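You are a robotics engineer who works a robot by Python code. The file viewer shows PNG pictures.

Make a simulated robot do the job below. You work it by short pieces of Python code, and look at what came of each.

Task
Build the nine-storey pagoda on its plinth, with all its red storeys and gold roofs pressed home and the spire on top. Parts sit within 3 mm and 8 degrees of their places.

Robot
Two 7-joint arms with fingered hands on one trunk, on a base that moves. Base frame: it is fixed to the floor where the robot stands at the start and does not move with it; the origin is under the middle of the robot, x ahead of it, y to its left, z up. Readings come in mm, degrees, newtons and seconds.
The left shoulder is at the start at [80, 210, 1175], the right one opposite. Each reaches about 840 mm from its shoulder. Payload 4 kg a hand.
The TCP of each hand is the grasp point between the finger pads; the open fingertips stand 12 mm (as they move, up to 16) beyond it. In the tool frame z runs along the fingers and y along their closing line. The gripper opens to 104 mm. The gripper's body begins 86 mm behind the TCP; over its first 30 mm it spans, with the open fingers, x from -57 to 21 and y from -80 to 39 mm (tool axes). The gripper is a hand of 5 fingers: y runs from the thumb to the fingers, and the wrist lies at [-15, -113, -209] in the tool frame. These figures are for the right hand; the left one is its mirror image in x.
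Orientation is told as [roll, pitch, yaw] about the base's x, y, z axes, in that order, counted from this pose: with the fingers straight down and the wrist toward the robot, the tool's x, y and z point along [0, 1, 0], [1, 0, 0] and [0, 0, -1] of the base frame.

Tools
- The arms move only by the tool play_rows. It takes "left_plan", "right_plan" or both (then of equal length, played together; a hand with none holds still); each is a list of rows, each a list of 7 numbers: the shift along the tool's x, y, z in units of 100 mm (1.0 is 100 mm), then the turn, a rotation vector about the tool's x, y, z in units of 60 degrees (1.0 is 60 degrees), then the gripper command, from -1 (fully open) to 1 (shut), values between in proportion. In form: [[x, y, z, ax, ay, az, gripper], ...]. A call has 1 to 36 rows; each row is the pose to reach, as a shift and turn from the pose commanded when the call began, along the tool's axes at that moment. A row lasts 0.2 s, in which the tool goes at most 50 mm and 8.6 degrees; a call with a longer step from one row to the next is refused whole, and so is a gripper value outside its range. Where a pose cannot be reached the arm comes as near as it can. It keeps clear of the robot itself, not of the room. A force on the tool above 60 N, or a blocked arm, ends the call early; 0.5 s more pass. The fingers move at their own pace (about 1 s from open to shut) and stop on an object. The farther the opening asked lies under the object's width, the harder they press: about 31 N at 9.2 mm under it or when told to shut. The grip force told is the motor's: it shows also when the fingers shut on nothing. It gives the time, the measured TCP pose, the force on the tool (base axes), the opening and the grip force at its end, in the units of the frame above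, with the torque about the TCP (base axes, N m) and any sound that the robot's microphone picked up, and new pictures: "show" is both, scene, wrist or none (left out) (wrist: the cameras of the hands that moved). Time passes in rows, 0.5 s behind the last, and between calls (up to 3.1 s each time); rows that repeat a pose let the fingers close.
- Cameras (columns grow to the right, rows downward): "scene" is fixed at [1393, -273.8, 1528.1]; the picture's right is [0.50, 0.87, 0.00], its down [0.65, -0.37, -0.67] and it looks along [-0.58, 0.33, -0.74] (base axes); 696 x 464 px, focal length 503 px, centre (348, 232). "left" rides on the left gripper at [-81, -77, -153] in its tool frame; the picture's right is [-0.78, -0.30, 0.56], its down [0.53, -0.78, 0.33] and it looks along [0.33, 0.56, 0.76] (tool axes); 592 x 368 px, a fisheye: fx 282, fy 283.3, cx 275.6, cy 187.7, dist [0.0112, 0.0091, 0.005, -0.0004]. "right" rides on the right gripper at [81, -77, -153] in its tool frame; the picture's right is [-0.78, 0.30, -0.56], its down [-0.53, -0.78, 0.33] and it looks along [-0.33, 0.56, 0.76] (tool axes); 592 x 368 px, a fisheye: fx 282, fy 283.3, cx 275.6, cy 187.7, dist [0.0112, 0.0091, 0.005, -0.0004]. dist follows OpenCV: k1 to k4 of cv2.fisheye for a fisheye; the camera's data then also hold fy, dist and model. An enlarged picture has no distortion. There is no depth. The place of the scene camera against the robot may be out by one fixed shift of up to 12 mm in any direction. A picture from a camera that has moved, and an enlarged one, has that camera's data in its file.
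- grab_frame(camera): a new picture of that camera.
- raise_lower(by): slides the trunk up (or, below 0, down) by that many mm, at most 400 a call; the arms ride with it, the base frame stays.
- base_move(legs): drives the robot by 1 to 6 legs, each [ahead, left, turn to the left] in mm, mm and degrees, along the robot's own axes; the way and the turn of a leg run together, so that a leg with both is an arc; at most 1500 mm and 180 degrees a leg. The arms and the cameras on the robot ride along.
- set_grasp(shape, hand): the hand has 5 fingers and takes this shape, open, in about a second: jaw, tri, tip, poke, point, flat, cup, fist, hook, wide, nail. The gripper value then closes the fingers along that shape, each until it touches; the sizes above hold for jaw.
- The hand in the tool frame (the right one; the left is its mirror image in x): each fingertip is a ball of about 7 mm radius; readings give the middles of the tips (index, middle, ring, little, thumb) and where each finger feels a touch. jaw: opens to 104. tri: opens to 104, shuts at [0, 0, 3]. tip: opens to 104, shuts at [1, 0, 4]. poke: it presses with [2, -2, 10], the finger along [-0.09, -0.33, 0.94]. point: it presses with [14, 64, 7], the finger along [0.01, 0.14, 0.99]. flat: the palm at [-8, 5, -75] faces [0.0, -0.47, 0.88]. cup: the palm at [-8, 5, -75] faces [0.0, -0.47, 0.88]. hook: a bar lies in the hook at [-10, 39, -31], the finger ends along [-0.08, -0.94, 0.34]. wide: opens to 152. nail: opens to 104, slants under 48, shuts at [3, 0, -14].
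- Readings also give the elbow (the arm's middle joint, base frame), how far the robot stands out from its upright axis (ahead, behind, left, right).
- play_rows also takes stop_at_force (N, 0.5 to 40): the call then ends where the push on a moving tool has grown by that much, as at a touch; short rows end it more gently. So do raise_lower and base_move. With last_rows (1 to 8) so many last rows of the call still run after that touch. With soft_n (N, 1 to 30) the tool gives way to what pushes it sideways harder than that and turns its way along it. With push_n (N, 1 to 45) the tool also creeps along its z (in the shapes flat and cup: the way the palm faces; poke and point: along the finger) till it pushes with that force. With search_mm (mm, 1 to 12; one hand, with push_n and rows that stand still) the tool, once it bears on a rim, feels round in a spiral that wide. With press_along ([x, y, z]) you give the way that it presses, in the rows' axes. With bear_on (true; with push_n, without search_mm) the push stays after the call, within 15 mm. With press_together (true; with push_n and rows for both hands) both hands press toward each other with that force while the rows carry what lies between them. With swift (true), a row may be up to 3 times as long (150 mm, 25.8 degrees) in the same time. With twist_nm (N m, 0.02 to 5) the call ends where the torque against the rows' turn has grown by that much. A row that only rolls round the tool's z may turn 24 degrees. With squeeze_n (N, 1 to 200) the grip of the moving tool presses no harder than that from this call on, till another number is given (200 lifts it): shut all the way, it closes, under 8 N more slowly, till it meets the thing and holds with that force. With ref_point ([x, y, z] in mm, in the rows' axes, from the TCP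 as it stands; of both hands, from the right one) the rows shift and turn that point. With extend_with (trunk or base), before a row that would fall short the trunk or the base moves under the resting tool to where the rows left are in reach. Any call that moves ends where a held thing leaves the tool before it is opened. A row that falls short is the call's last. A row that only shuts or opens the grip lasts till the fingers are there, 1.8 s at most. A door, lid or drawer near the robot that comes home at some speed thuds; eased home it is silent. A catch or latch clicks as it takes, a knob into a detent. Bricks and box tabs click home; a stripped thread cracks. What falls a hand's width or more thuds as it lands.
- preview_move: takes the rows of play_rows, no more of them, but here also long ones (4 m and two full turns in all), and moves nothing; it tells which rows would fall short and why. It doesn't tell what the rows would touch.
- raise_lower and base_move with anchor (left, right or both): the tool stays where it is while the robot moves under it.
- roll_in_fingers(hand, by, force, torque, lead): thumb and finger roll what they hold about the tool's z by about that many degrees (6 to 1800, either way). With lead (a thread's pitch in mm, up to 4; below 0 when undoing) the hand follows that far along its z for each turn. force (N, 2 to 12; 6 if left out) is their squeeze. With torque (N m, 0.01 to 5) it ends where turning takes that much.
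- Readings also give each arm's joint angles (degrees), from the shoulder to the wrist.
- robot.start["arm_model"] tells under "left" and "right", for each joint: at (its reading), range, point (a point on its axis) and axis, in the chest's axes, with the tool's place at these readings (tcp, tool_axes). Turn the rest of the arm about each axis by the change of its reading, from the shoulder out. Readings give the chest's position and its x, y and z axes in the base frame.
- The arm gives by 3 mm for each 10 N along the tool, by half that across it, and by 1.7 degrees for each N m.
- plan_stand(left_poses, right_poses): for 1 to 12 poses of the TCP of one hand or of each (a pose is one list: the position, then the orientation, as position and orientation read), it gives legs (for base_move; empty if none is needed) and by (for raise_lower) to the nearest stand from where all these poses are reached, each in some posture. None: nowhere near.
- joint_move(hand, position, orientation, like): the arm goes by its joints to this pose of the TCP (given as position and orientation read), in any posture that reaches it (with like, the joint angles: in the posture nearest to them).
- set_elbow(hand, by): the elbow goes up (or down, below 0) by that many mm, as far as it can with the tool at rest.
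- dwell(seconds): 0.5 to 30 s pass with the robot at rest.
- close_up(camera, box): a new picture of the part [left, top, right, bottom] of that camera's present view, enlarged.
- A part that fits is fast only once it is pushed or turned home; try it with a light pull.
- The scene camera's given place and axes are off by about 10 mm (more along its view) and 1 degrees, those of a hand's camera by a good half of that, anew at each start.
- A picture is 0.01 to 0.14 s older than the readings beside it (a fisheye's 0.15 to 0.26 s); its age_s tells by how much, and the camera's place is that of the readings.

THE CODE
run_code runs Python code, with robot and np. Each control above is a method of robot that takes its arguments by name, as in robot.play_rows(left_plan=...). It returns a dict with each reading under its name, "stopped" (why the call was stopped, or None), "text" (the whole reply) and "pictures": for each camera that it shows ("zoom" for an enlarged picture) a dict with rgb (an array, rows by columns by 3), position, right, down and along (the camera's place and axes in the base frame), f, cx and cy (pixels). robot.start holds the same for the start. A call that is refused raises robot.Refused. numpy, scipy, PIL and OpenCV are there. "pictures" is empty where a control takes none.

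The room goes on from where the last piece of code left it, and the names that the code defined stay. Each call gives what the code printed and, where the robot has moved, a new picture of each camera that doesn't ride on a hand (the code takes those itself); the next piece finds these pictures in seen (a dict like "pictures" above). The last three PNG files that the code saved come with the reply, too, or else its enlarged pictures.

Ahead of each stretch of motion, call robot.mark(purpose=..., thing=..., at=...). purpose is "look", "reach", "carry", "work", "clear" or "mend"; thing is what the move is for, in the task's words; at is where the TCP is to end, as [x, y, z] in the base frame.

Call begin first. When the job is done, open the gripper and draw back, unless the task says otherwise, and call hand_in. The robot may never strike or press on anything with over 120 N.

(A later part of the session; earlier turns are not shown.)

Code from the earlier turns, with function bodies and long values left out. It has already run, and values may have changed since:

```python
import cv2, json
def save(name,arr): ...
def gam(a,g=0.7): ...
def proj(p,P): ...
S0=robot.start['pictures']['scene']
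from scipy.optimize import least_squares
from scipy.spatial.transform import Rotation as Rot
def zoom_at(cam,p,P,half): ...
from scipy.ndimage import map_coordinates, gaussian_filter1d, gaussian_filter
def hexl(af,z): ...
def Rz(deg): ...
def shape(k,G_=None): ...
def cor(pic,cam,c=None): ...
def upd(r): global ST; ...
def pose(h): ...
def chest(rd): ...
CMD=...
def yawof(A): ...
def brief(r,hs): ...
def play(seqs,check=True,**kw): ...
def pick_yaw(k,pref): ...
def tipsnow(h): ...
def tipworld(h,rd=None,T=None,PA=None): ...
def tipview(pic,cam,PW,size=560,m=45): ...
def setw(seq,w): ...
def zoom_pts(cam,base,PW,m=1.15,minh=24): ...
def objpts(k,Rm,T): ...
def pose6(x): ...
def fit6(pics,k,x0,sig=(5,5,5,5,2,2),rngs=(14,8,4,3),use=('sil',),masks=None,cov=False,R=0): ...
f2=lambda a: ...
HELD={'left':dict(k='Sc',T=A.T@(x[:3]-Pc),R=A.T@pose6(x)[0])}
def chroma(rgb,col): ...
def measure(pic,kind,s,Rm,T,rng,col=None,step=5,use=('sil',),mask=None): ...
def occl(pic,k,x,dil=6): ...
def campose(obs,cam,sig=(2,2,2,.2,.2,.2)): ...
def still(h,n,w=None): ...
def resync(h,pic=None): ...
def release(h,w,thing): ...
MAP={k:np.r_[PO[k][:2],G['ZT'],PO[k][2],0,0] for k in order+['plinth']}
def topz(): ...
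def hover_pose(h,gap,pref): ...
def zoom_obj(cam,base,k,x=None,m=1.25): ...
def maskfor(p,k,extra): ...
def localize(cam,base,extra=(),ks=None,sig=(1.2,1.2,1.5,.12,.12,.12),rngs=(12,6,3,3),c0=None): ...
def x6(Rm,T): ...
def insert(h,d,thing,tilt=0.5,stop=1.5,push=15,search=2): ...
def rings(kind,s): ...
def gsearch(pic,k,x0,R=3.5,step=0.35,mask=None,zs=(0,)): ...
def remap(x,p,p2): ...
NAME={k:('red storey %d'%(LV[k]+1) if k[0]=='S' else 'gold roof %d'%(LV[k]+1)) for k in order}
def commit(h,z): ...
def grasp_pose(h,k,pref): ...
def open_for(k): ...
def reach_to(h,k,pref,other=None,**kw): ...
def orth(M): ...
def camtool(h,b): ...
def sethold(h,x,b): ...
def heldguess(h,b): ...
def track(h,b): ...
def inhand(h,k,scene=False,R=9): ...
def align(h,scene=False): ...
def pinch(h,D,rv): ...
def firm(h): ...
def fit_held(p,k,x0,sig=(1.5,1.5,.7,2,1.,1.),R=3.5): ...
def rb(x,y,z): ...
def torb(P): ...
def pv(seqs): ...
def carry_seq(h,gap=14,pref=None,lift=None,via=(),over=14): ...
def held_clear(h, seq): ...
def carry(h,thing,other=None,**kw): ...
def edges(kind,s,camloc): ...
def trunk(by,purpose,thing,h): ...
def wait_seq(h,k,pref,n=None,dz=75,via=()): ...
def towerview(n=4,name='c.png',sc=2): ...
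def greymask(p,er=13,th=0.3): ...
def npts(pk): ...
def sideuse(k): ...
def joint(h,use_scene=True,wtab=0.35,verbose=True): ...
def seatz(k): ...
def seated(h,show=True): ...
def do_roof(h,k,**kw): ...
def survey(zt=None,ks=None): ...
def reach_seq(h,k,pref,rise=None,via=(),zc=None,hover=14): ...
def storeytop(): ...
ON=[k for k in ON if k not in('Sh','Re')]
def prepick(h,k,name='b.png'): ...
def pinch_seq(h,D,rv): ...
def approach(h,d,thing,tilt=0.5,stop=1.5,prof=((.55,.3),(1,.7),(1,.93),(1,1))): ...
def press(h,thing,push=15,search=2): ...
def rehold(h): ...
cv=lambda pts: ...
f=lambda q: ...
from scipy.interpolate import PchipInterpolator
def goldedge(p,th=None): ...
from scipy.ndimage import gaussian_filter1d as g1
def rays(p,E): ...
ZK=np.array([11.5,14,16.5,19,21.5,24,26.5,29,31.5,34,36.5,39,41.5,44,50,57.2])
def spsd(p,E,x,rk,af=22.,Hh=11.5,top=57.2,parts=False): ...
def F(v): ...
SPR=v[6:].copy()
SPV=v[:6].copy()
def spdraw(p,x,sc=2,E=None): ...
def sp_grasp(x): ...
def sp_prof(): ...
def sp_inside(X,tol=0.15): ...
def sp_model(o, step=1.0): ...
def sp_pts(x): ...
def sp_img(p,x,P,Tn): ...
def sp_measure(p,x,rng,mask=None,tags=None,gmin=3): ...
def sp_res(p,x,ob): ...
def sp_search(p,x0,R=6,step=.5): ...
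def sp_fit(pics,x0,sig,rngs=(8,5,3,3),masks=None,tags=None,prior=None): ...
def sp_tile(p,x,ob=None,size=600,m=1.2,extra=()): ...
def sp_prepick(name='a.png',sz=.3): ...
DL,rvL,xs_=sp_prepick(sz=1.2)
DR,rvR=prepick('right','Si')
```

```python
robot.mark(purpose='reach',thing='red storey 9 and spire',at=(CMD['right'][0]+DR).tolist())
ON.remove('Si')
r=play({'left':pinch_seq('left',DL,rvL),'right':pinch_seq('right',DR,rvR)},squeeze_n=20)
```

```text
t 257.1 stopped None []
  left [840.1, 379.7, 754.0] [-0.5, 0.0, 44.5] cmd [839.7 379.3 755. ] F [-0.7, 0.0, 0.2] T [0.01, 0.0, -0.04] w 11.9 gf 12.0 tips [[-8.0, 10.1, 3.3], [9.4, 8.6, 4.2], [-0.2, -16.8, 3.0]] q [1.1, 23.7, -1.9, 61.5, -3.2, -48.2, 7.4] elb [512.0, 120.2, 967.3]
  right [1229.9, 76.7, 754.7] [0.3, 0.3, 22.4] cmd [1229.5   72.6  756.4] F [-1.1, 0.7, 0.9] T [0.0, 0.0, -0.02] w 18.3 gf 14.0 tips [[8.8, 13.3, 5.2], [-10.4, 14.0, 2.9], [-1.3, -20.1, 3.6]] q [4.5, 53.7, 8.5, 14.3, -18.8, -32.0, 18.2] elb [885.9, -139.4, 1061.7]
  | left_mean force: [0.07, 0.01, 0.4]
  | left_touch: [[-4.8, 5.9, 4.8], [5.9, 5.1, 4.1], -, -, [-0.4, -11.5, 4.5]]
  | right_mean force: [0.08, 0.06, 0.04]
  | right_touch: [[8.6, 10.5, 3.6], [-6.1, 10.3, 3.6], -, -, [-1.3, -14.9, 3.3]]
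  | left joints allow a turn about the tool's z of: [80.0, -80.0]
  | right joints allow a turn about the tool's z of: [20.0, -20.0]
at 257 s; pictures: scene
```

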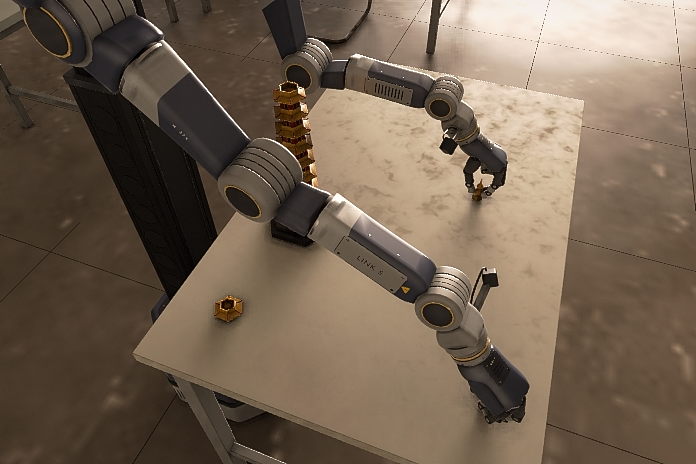

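```python
xSi=inhand('right','Si')
h='left'; b=robot.grab_frame(camera=h)['pictures'][h]
p=cor(zoom_pts(h,b,sp_pts(xs_),m=1.6),h); x1=sp_search(p,xs_,R=5)
x,obs,st=sp_fit([p],x1,(3,3,1,5,3,3),masks=[greymask(p)]); print(f2(x),st,f2(x-xs_),*track(h,b))
HELD[h]=dict(k='spire'); sethold(h,x,b); print(HELD[h])
pz=cor(zoom_at('scene',cor(S0,'scene'),[841.6,382.1,750],22),'scene'); x2,ob2,st2=sp_fit([pz],sp_search(pz,MAP['spire'],R=4),(3,3,.1,5,3,3),masks=[greymask(pz)]); print('scene',f2(x2),st2)
save('a.png',np.hstack([sp_tile(p,x,obs[0],700,m=1.6),sp_tile(pz,x2,ob2[0],700,m=1.6)])); print(firm('left'),firm('right'))
```

```text
in hand Si [1229.69, 75.49, 727.56, 32.17, -1.9, 1.63] {'n': [128], 'med': [0.25], 'sd': [0.18, 0.09, 0.45, 0.39, 0.32, 0.72]} moved [0.17, -2.59, 1.19, 9.65, -1.9, 1.63] ([0.5, -2.0, 0.0], np.float64(1.04))
 tool T [-0.85, -1.02, 28.18] Pc-CMD [1.07, 4.09, -0.63] rot [0.44, 0.41, 0.18]
[837.66, 377.14, 727.5, 45.15, 0.23, 0.06] {'n': [148], 'med': [0.67], 'sd': [0.07, 0.3, 0.59, 0.9, 0.36, 0.11]} [-2.43, -4.11, 1.56, 0.74, 0.18, 0.07] Pc-CMD [-0.6, -0.3, -2.31] rot [-0.2, -0.2, -0.13]
{'k': 'spire', 'T': array([-0.1, -2.3, 25.1]), 'R': array([[ 0.,  1., -0.],
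       [ 1., -0., -0.],
       [-0., -0., -1.]])}
scene [839.1, 379.21, 726.38, 42.65, 0.44, -0.08] {'n': [189], 'med': [0.58], 'sd': [0.2, 0.22, 0.1, 1.21, 0.44, 0.4]}
False True
at 257 s; pictures: b.png, a.png
```

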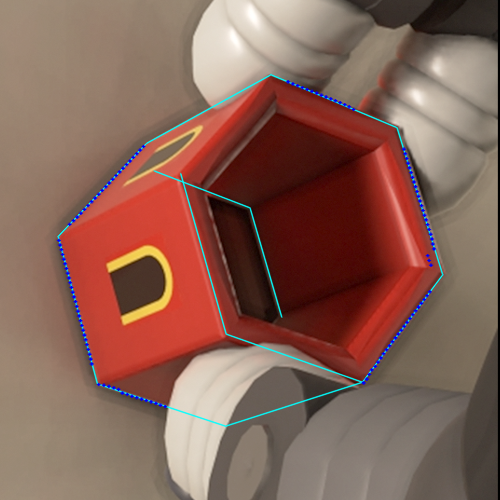

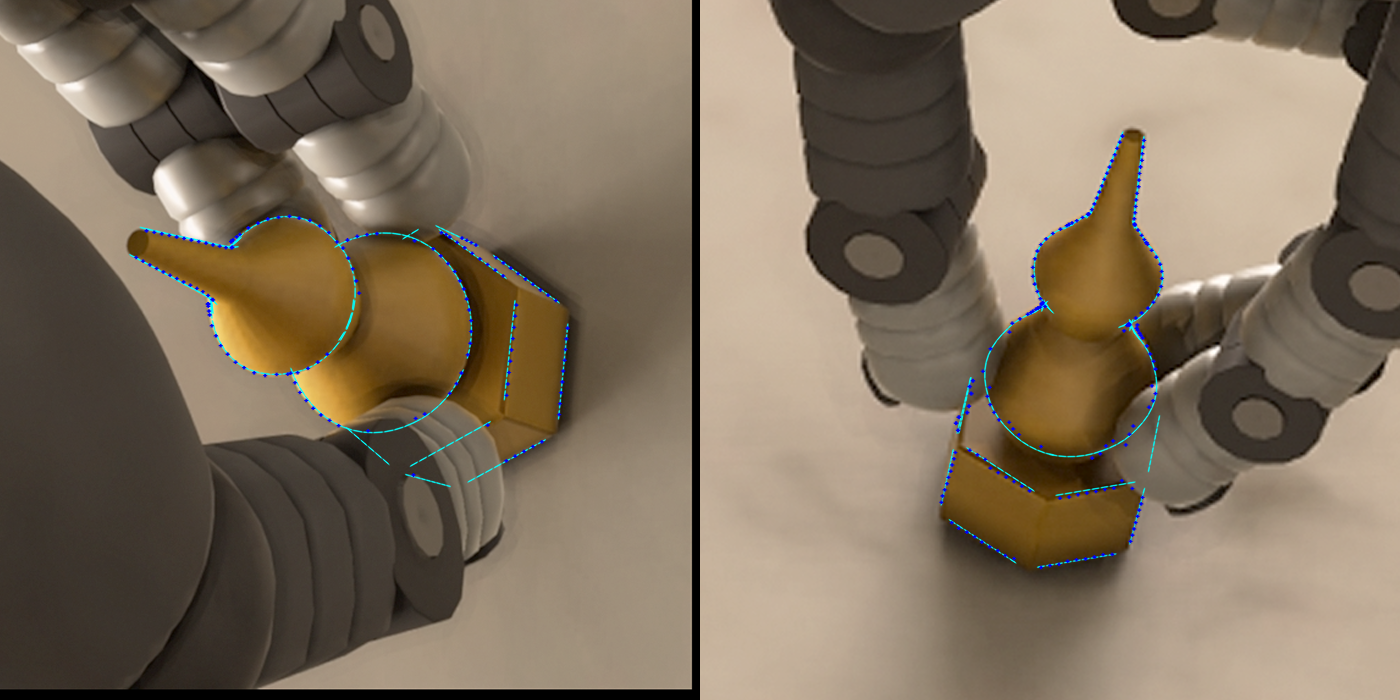

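```python
for h in ('left','right'):
    b=robot.grab_frame(camera=h)['pictures'][h]; Pc,A=camtool(h,b); CMD[h][0]=(Pc+pose(h)[0])/2
r=trunk(150,'carry','red storey 9 and spire','right')
```

```text
t 259.5 stopped None []
  left [839.4, 379.5, 903.5] [-0.5, 0.1, 44.5] cmd [839.6 379.3 903.3] F [0.2, 0.1, -0.6] T [-0.04, 0.0, 0.01] w 7.9 gf 16.6 tips [[-8.4, 6.8, 2.4], [14.6, 6.2, 2.9], [-2.5, -9.3, 1.8]] q [1.3, 23.5, -2.2, 61.6, -3.1, -48.1, 7.5] elb [509.0, 120.1, 1119.2]
  right [1228.6, 75.3, 904.0] [0.2, 0.4, 22.3] cmd [1230.2   76.7  905.2] F [0.2, 0.0, -1.0] T [0.01, 0.02, -0.06] w 17.7 gf 14.4 tips [[8.8, 13.3, 5.2], [-9.6, 14.1, 3.5], [0.2, -20.3, 2.8]] q [4.4, 53.2, 8.4, 15.3, -18.4, -32.5, 18.0] elb [886.3, -134.8, 1208.9]
  | left_touch: [[-3.7, 5.2, 4.6], [10.0, 5.4, 8.2], -, -, [0.5, -6.4, 3.8]]
  | right_touch: [[8.1, 10.0, 4.0], [-4.7, 10.5, 4.1], -, -, [-0.3, -15.2, 3.6]]
chest [509.4, -156.4, 1402.7] [-778.0, 62.0]
at 260 s; pictures: scene
```

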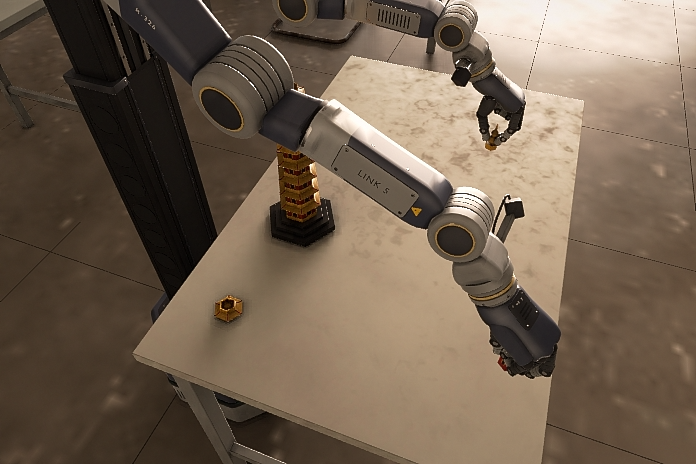

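```python
rehold('right')
def sp_rehold(name='a.png'):
    h='left'; b=robot.grab_frame(camera=h)['pictures'][h]; x0=heldguess(h,b)
    p=cor(zoom_pts(h,b,sp_pts(x0),m=1.6),h); x,obs,st=sp_fit([p],sp_search(p,x0,R=2),(2,2,.5,4,3,3),masks=[greymask(p)]); print('spire',f2(x),st,'slip',f2(x-x0),*track(h,b))
    sethold(h,x,b); save(name,sp_tile(p,x,obs[0],600,m=1.6)); return x
x=sp_rehold()
seq,hov=carry_seq('right',lift=0,via=[rb(480,-200,1060),rb(340,-80,1120)])
print(hov,yawof(seq[-1][1]),held_clear('right',seq),len(seq)); print(np.array([np.r_[torb(p),yawof(a)] for p,a,w in seq]).round(0))
print(pv({'right':seq}))
```

```text
rehold [-0.57, 0.68, -0.51, -2.9, 0.04, 1.35] {'n': [155], 'med': [0.21], 'sd': [0.14, 0.06, 0.23, 0.34, 0.2, 0.24], 'search': ([-0.7, 0.7, 0.0], np.float64(1.68))} Pc-CMD [-0.45, 0.31, -1.67] rot [0.39, 0.37, 0.1]
spire [839.71, 375.36, 875.42, 46.15, -1.82, 0.15] {'n': [140], 'med': [0.62], 'sd': [0.07, 0.22, 0.41, 0.94, 0.33, 0.12]} slip [1.59, -2.1, -0.04, 0.93, -1.93, 0.12] Pc-CMD [-0.04, 0.01, -2.72] rot [-0.32, -0.23, -0.06]
[ 703.3    1.6 1100.8] 62.8366481177835 14.0 18
[[ 691. -275.  914.   25.]
 [ 666. -266.  931.   29.]
 [ 633. -254.  954.   35.]
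 [ 600. -242.  977.   41.]
 [ 566. -230. 1000.   47.]
 [ 533. -219. 1023.   53.]
 [ 500. -206. 1046.   59.]
 [ 467. -187. 1065.   62.]
 [ 436. -163. 1079.   63.]
 [ 406. -136. 1092.   63.]
 [ 375. -110. 1105.   63.]
 [ 345.  -84. 1115.   63.]
 [ 313.  -57. 1118.   63.]
 [ 288.  -35. 1117.   63.]
 [ 268.  -18. 1115.   63.]
 [ 254.   -6. 1112.   63.]
 [ 250.   -2. 1105.   63.]
 [ 250.   -2. 1101.   63.]]
every row is in reach
at 260 s; pictures: scene, b.png, a.png
```

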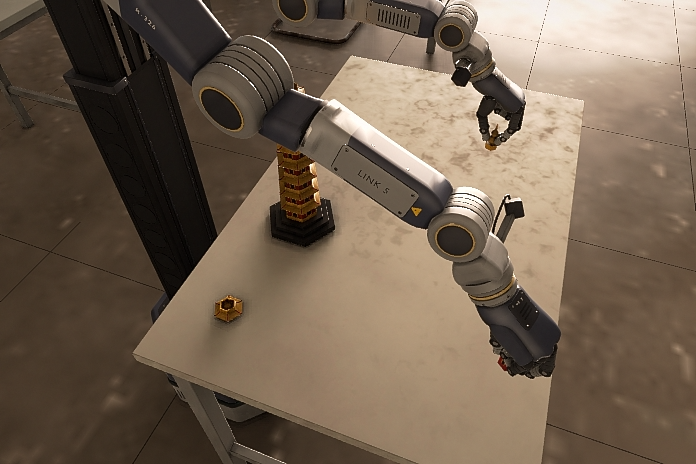

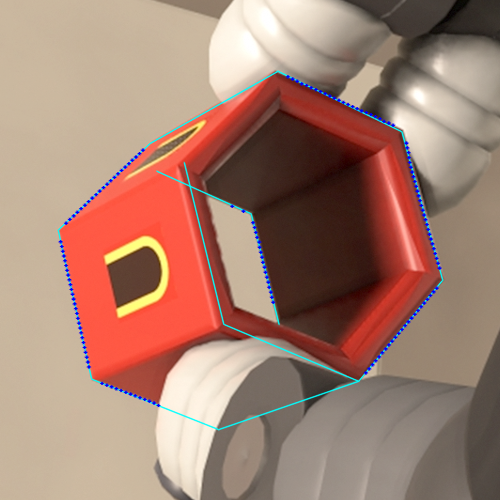

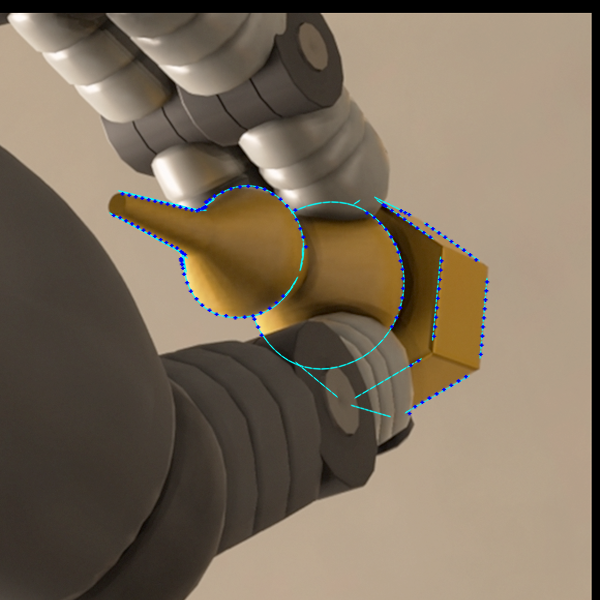

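```python
print(HELD['left'],x)
pz=cor(zoom_at('scene',cor(S0,'scene'),x[:3]+[0,0,25],22),'scene'); x0=x+[1.4,2,0,0,0,0]; x2,ob2,st2=sp_fit([pz],sp_search(pz,x0,R=4),(3,3,1,5,3,3),masks=[greymask(pz)]); print('scene',f2(x2),st2)
save('a.png',np.hstack([sp_tile(pz,x2,ob2[0],700,m=1.6),cv2.resize(gam(pz['rgb'])[:,116:580],(700,700),interpolation=cv2.INTER_CUBIC)]))
print(tipsnow('left')); print(r['text'])
```

```text
{'k': 'spire', 'T': array([-2.7, -2.7, 25.2]), 'R': array([[ 0.,  1.,  0.],
       [ 1., -0.,  0.],
       [ 0.,  0., -1.]])} [839.7 375.4 875.4  46.2  -1.8   0.1]
scene [841.48, 376.11, 875.61, 48.57, -2.46, 1.14] {'n': [168], 'med': [0.49], 'sd': [0.76, 0.88, 0.9, 1.17, 0.6, 0.5]}
[[ -8.2   7.9   1.3]
 [ 13.7   7.    1.3]
 [ 25.5  -3.7 -66.7]
 [ 37.5  -4.5 -71.7]
 [ -2.   -9.9  -0.7]]
time: 259.5
left_position: [839.4, 379.5, 903.5]
left_orientation: [-0.5, 0.1, 44.5]
left_wrist_force: [0.2, 0.1, -0.6]
left_torque: [-0.04, 0.0, 0.01]
left_grip_width: 7.9
left_gripper_force: 16.6
left_shape: tri
left_fingertips: [[-8.4, 6.8, 2.4], [14.6, 6.2, 2.9], [24.7, -3.8, -66.2], [37.6, -5.0, -70.6], [-2.5, -9.3, 1.8]]
left_touch: [[-3.7, 5.2, 4.6], [10.0, 5.4, 8.2], -, -, [0.5, -6.4, 3.8]]
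left_joint angles: [1.3, 23.5, -2.2, 61.6, -3.1, -48.1, 7.5]
left_elbow: [509.0, 120.1, 1119.2]
right_position: [1228.6, 75.3, 904.0]
right_orientation: [0.2, 0.4, 22.3]
right_wrist_force: [0.2, 0.0, -1.0]
right_torque: [0.01, 0.02, -0.06]
right_grip_width: 17.7
right_gripper_force: 14.4
right_shape: tri
right_fingertips: [[8.8, 13.3, 5.2], [-9.6, 14.1, 3.5], [-24.9, -5.0, -65.1], [-37.4, -4.9, -71.3], [0.2, -20.3, 2.8]]
right_touch: [[8.1, 10.0, 4.0], [-4.7, 10.5, 4.1], -, -, [-0.3, -15.2, 3.6]]
right_joint angles: [4.4, 53.2, 8.4, 15.3, -18.4, -32.5, 18.0]
right_elbow: [886.3, -134.8, 1208.9]
trunk travel left (down, up): [-778.0, 62.0]
robot x, y, heading: [507.1, -163.7, 39.4]
stands out: [759.0, 270.0, 276.0, 346.0]
chest position: [509.4, -156.4, 1402.7]
chest axes: [[0.7716, 0.6361, -0.0033], [-0.6361, 0.7716, 0.0001], [0.0027, 0.002, 1.0]]
at 260 s; pictures: scene, a.png
```

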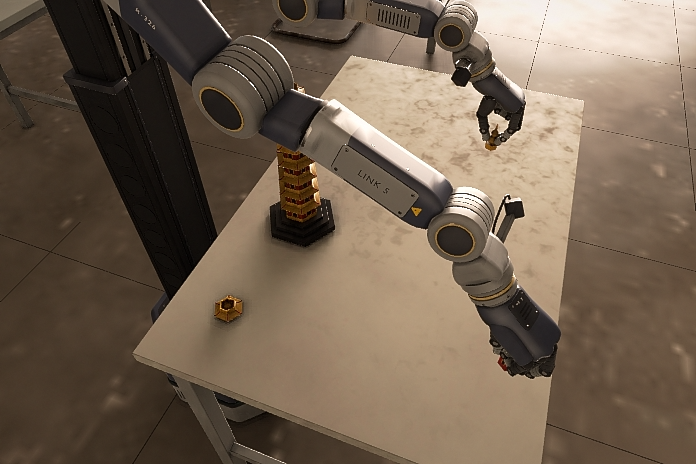

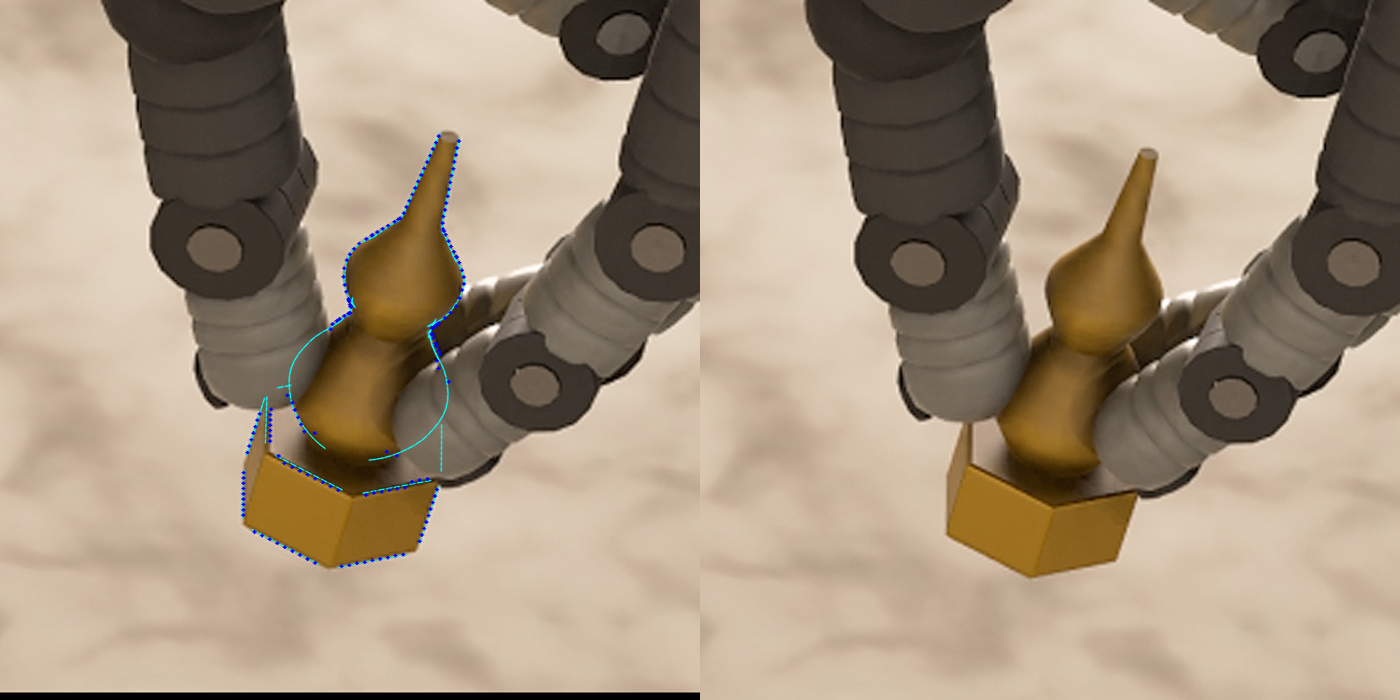

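```python
robot.mark(purpose='carry',thing='spire',at=CMD['left'][0].tolist())
r=upd(robot.play_rows(left_plan=still('left',1),squeeze_n=8)); brief(r,['left'])
```

```text
t 260.4 stopped None []
  left [839.2, 379.5, 903.9] [-0.5, 0.0, 44.5] cmd [839.6 379.3 903.3] F [-0.7, 0.2, -0.2] T [-0.03, -0.01, 0.02] w 6.1 gf 5.7 tips [[-8.6, 6.7, 3.1], [8.8, 9.7, 6.4], [-2.4, -11.2, 2.4]] q [1.3, 23.5, -2.2, 61.7, -3.1, -48.2, 7.5] elb [509.0, 120.1, 1119.2]
  | left_mean force: [-0.05, -0.08, -0.27]
  | left_touch: [[-6.1, 5.4, 6.7], [4.9, 6.2, 10.5], -, -, [-0.8, -5.4, 5.2]]
  | right_mean force: [-0.06, 0.06, -0.17]
  | right_touch: [[8.1, 9.7, 3.9], [-4.5, 9.6, 4.6], -, -, [0.2, -14.6, 2.5]]
  | left joints allow a turn about the tool's z of: [80.0, -80.0]
at 260 s; pictures: scene
```

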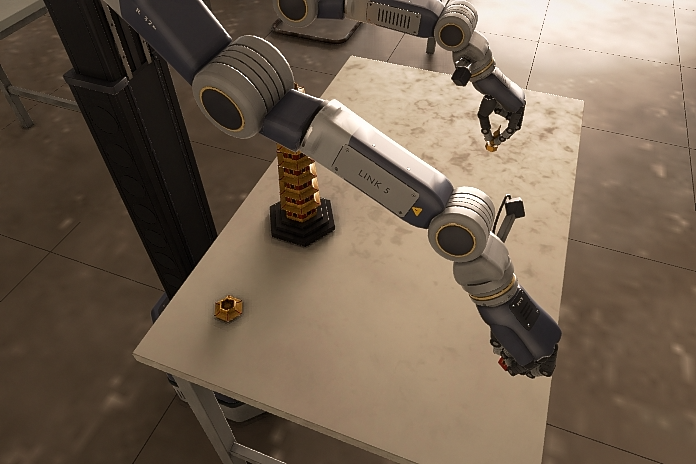

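```python
x=sp_rehold('b.png'); print(HELD['left']['T'], tipsnow('left')[[0,1,4]])
def sp_scene(x,name='a.png'):
    pz=cor(zoom_at('scene',cor(S0,'scene'),x[:3]+[0,0,25],22),'scene'); x0=x+[1.4,1.5,0,0,0,0]; x2,ob2,st2=sp_fit([pz],sp_search(pz,x0,R=4),(3,3,1,5,3,3),masks=[greymask(pz)]); print('scene',f2(x2),st2)
    save(name,np.hstack([sp_tile(pz,x2,ob2[0],600,m=1.6),cv2.resize(gam(pz['rgb'])[:,116:580],(600,600),interpolation=cv2.INTER_CUBIC)])); return x2
x2=sp_scene(x)
```

```text
spire [840.52, 375.75, 875.73, 50.51, -4.97, 1.36] {'n': [118], 'med': [0.95], 'sd': [0.11, 0.27, 0.43, 1.54, 0.5, 0.16]} slip [0.99, 0.43, -0.13, 4.36, -3.17, 1.21] Pc-CMD [-0.23, -0.03, -2.28] rot [-0.3, -0.24, -0.07]
[-3.1 -1.7 25.3] [[ -9.    7.2   1.3]
 [  8.8  10.6   4.3]
 [ -2.7 -10.6   0.3]]
scene [845.35, 373.52, 875.74, 55.66, -8.36, 2.33] {'n': [155], 'med': [0.61], 'sd': [0.76, 0.88, 0.9, 1.67, 0.71, 0.54]}
at 260 s; pictures: scene, b.png, a.png
```

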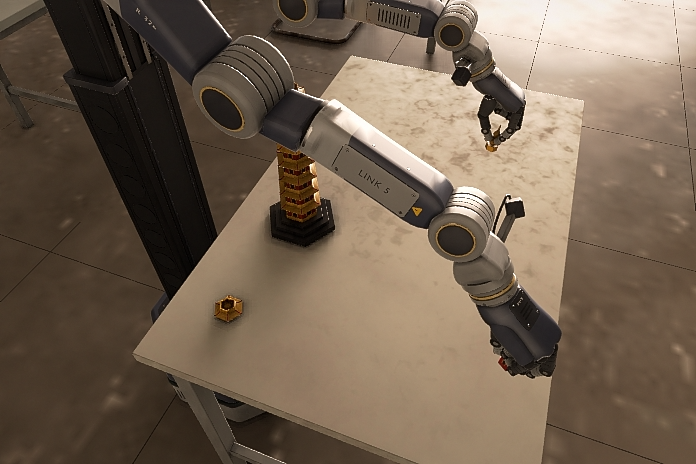

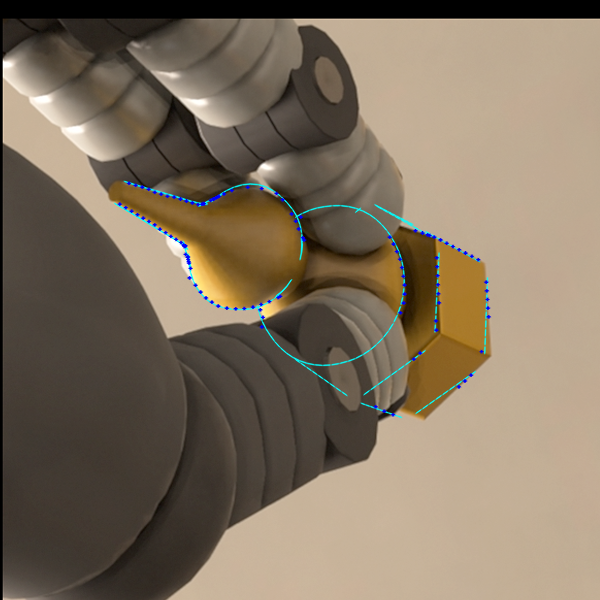

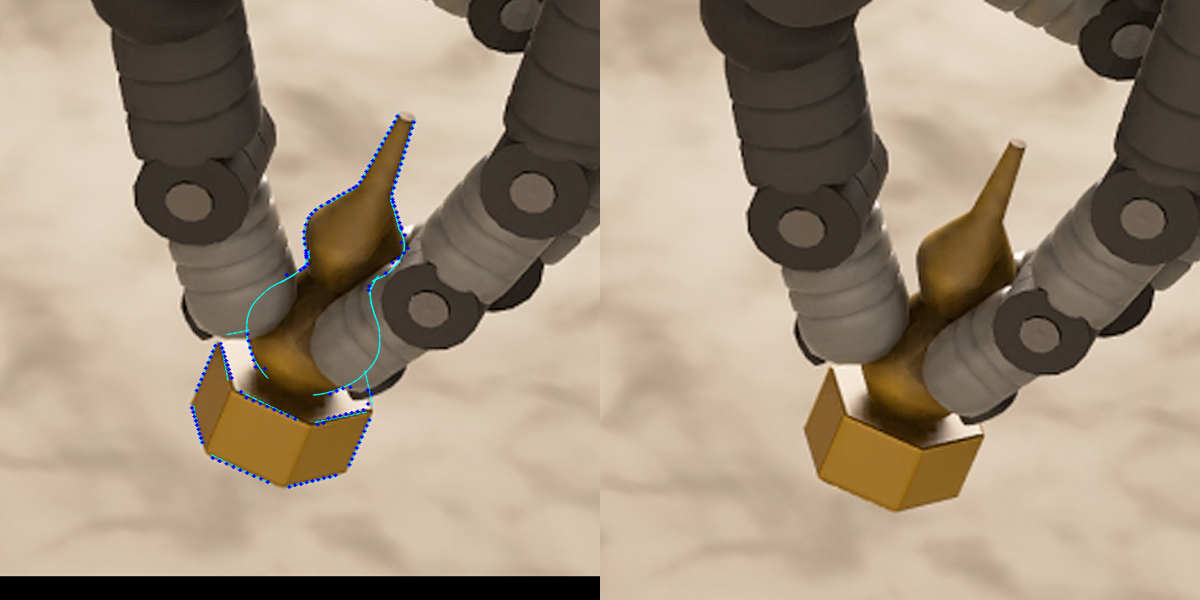

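```python
def sp_two(x0,name='a.png',sig=(5,5,6,8,8,8),off=(-1.5,-1.2,-0.4),extra=(),verbose=True,R=3,dzs=(0,)):
    # hand camera + scene camera; 'off' = how the hand camera saw the spire against the scene map at the pick
    h='left'; b=robot.grab_frame(camera=h)['pictures'][h]
    p=cor(zoom_pts(h,b,sp_pts(x0),m=1.7),h); p['position']=p['position']-np.array(off)
    pz=cor(zoom_at('scene',cor(S0,'scene'),np.array(x0[:3])+[0,0,25],22),'scene'); ms=[greymask(p),greymask(pz)]
    xa,_,sa=sp_fit([p],sp_search(p,x0,R=R+3),sig,rngs=(12,8,5,3,3),masks=ms[:1]); xb,_,sb=sp_fit([pz],sp_search(pz,x0,R=R+3),(5,5,.1,8,8,8),rngs=(8,5,3,3),masks=ms[1:])
    print('hand',f2(xa),sa); print('scene',f2(xb),sb)
    return b,p,pz,ms,xa,xb
b,p,pz,ms,xa,xb=sp_two(np.r_[840.5,380,868,52,-6,2])
x,obs,st=sp_fit([p,pz],xa,(5,5,6,8,8,8),rngs=(14,8,5,3,3),masks=ms); print('both',f2(x),st)
save('a.png',np.hstack([sp_tile(p,x,obs[0],650,m=1.6),sp_tile(pz,x,obs[1],650,m=1.6)]))
Pc,A=camtool('left',b); print(A.T@(x[:3]+[-1.5,-1.2,-.4]-Pc))
```

```text
hand [841.47, 377.36, 874.02, 57.36, -7.18, 2.18] {'n': [135], 'med': [0.6], 'sd': [0.12, 0.36, 0.76, 1.13, 0.52, 0.18]}
scene [839.13, 380.7, 868.0, 58.48, -10.57, 0.71] {'n': [155], 'med': [0.66], 'sd': [0.23, 0.27, 0.1, 1.88, 0.8, 0.61]}
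both [841.38, 378.37, 871.5, 59.7, -8.35, 2.25] {'n': [145, 143], 'med': [0.82, 0.63], 'sd': [0.09, 0.13, 0.13, 1.03, 0.23, 0.13]}
[-1.6 -1.1 30. ]
at 260 s; pictures: a.png
```

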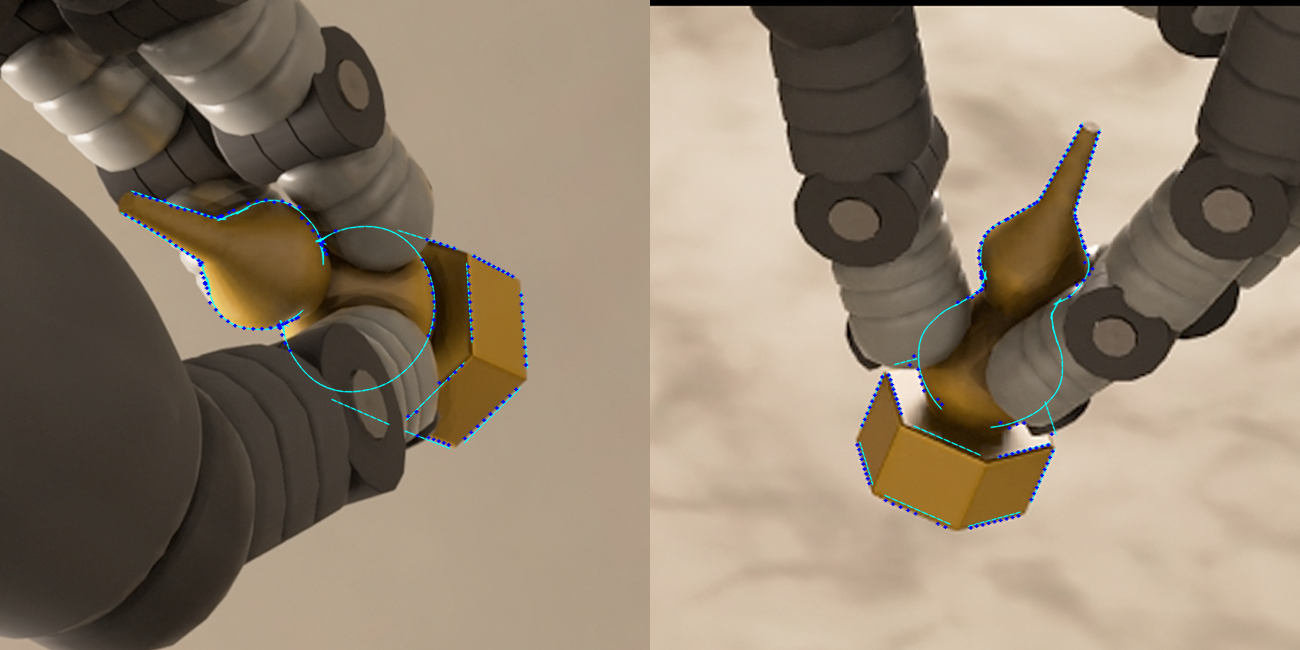

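```python
sethold('left',x+[-1.5,-1.2,-.4,0,0,0],b); XSP0=x.copy()
r=carry('right',NAME['Si'],lift=0,via=[rb(480,-200,1060),rb(340,-80,1120)]); print(r['left_grip_width'],r['left_gripper_force'],r['left_fingertips'],r['left_touch'])
```

```text
hover [ 703.3    1.6 1100.8] clear 14.0
t 264.5 stopped None []
  right [700.6, -2.2, 1100.8] [0.4, 0.0, 63.0] cmd [ 703.3    1.6 1100.8] F [0.1, 0.9, -0.1] T [0.0, -0.04, -0.02] w 14.7 gf 18.2 tips [[11.0, 11.9, 4.0], [-8.9, 11.1, 2.9], [0.3, -18.0, 2.7]] q [-33.5, -9.3, -28.2, 136.2, -25.4, -95.3, 27.0] elb [687.6, -337.4, 1110.8]
  | left_touch: [[-6.0, 5.8, 6.5], [5.3, 6.9, 12.4], -, -, [-3.5, -6.0, 6.1]]
  | right_touch: [[10.2, 11.6, 4.0], [-5.0, 7.2, 2.2], -, -, [2.1, -14.3, 3.6]]
  | right joints allow a turn about the tool's z of: [20.0, -80.0]
6.2 5.9 [[-9.0, 8.1, 3.7], [8.6, 8.4, 5.2], [24.6, -3.8, -65.0], [37.6, -5.0, -70.6], [-4.0, -11.4, 2.2]] [[-6.0, 5.8, 6.5], [5.3, 6.9, 12.4], None, None, [-3.5, -6.0, 6.1]]
at 264 s; pictures: scene
```

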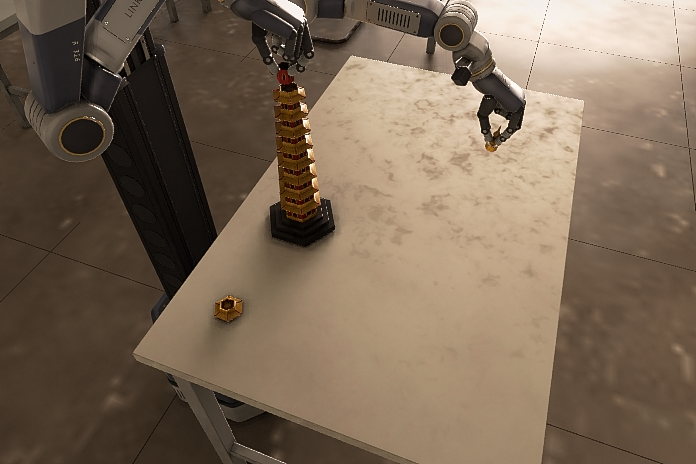

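```python
b,p,pz,ms,xa,xb=sp_two(XSP0); x,obs,st=sp_fit([p,pz],XSP0,(5,5,6,8,8,8),rngs=(14,8,5,3,3),masks=ms); print('both',f2(x),st,'change',f2(x-XSP0))
save('b.png',np.hstack([sp_tile(p,x,obs[0],550,m=1.6),sp_tile(pz,x,obs[1],550,m=1.6)])); XSP1=x.copy()
d=align('right'); dj,xj=joint('right')
```

```text
hand [842.44, 376.77, 875.53, 64.27, -6.91, 3.67] {'n': [139], 'med': [0.54], 'sd': [0.11, 0.38, 0.79, 1.34, 0.54, 0.15]}
scene [841.29, 377.62, 871.5, 65.54, -8.68, 3.34] {'n': [156], 'med': [0.39], 'sd': [0.2, 0.24, 0.1, 2.02, 0.65, 0.47]}
both [840.99, 377.96, 871.1, 65.84, -8.58, 3.38] {'n': [83, 154], 'med': [1.8, 0.43], 'sd': [0.12, 0.14, 0.14, 1.49, 0.25, 0.17]} change [-0.39, -0.41, -0.4, 6.14, -0.23, 1.12]
held [698.08, 1.21, 1072.56, 70.21, -2.65, 1.08] {'n': [25], 'med': [2.42], 'sd': [0.43, 0.28, 0.66, 1.23, 0.82, 0.86], 'search': ([-3.15, 3.5, 0.0], np.float64(1.11))} slip [-3.65, 3.99, 0.05, 0.38, 0.2, 0.18]
cam corr [0.93, 0.95, -1.42, 0.06, -0.03, 0.02] sd [0.48, 0.45, 0.48] [('Rb', 59, 0.2), ('Re', 69, 0.1)]
by map: dx,dy,gap,dyaw [4.4, 0.93, 15.72, -0.5] tilt [-2.7, 1.05] Pc-CMD [-0.9, -3.33, 0.39] rot [0.21, 0.17, 0.14]
 scene search ([3.6, -1.8, 0.0], np.float64(1.05))
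joint True dx,dy,gap,dyaw [4.24, 0.79, 13.39, -1.27] tilt [0.42, 0.19] sd [0.26, 0.21, 0.21, 1.29] c [1.09, 0.85, -1.42, 0.08, 0.02, -0.02] sh [0.82, 1.98] {'held': (29, 2.3), 'hRd': (121, 0.69), 'hRi': (123, 0.3), 'hRb': (134, 0.4), 'hRe': (144, 0.29), 'Sheld': (50, 1.22), 'SRb': (54, 0.25), 'SRe': (100, 0.56)}
at 264 s; pictures: b.png, a.png
```

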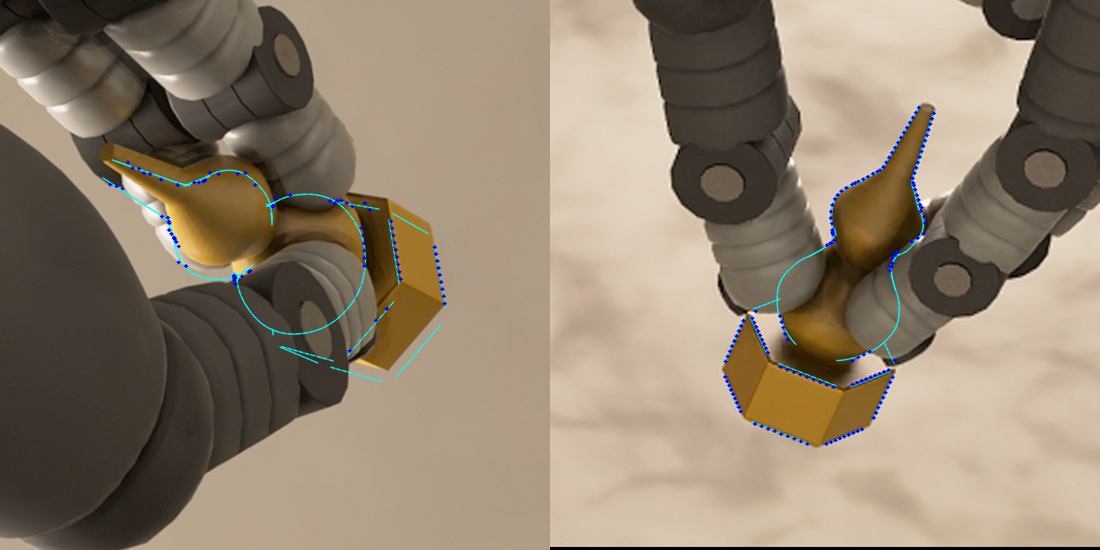

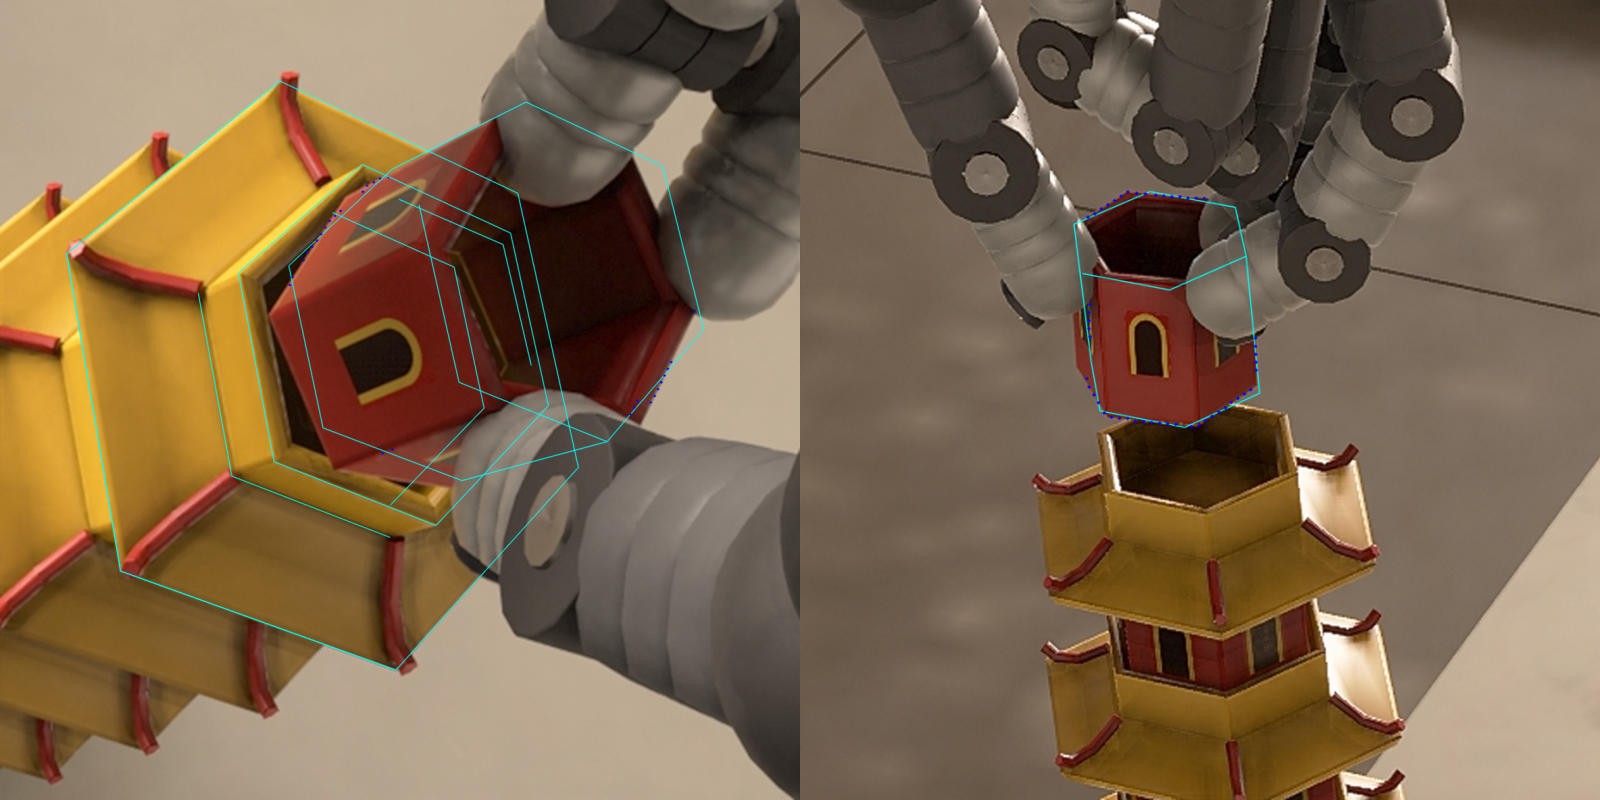

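```python
h='right'; b=robot.grab_frame(camera=h)['pictures'][h]; xg=np.r_[701,-1,1070,70,0,0]
zh=zoom_pts(h,b,objpts('Si',*pose6(xg)),m=1.5); zs_=robot.close_up(camera='scene',box=[255,50,315,90])['pictures']['zoom']
print(zh['rgb'].shape,zs_['rgb'].shape,zh['f'],zs_['f'])
save('a.png',cv2.resize(gam(zh['rgb']),None,fx=2.5,fy=2.5,interpolation=cv2.INTER_CUBIC)); save('b.png',cv2.resize(gam(zs_['rgb']),None,fx=2,fy=2,interpolation=cv2.INTER_CUBIC))
```

```text
(592, 592, 3) (464, 696, 3) 2099.1 5837.1
at 264 s; pictures: a.png, b.png
```

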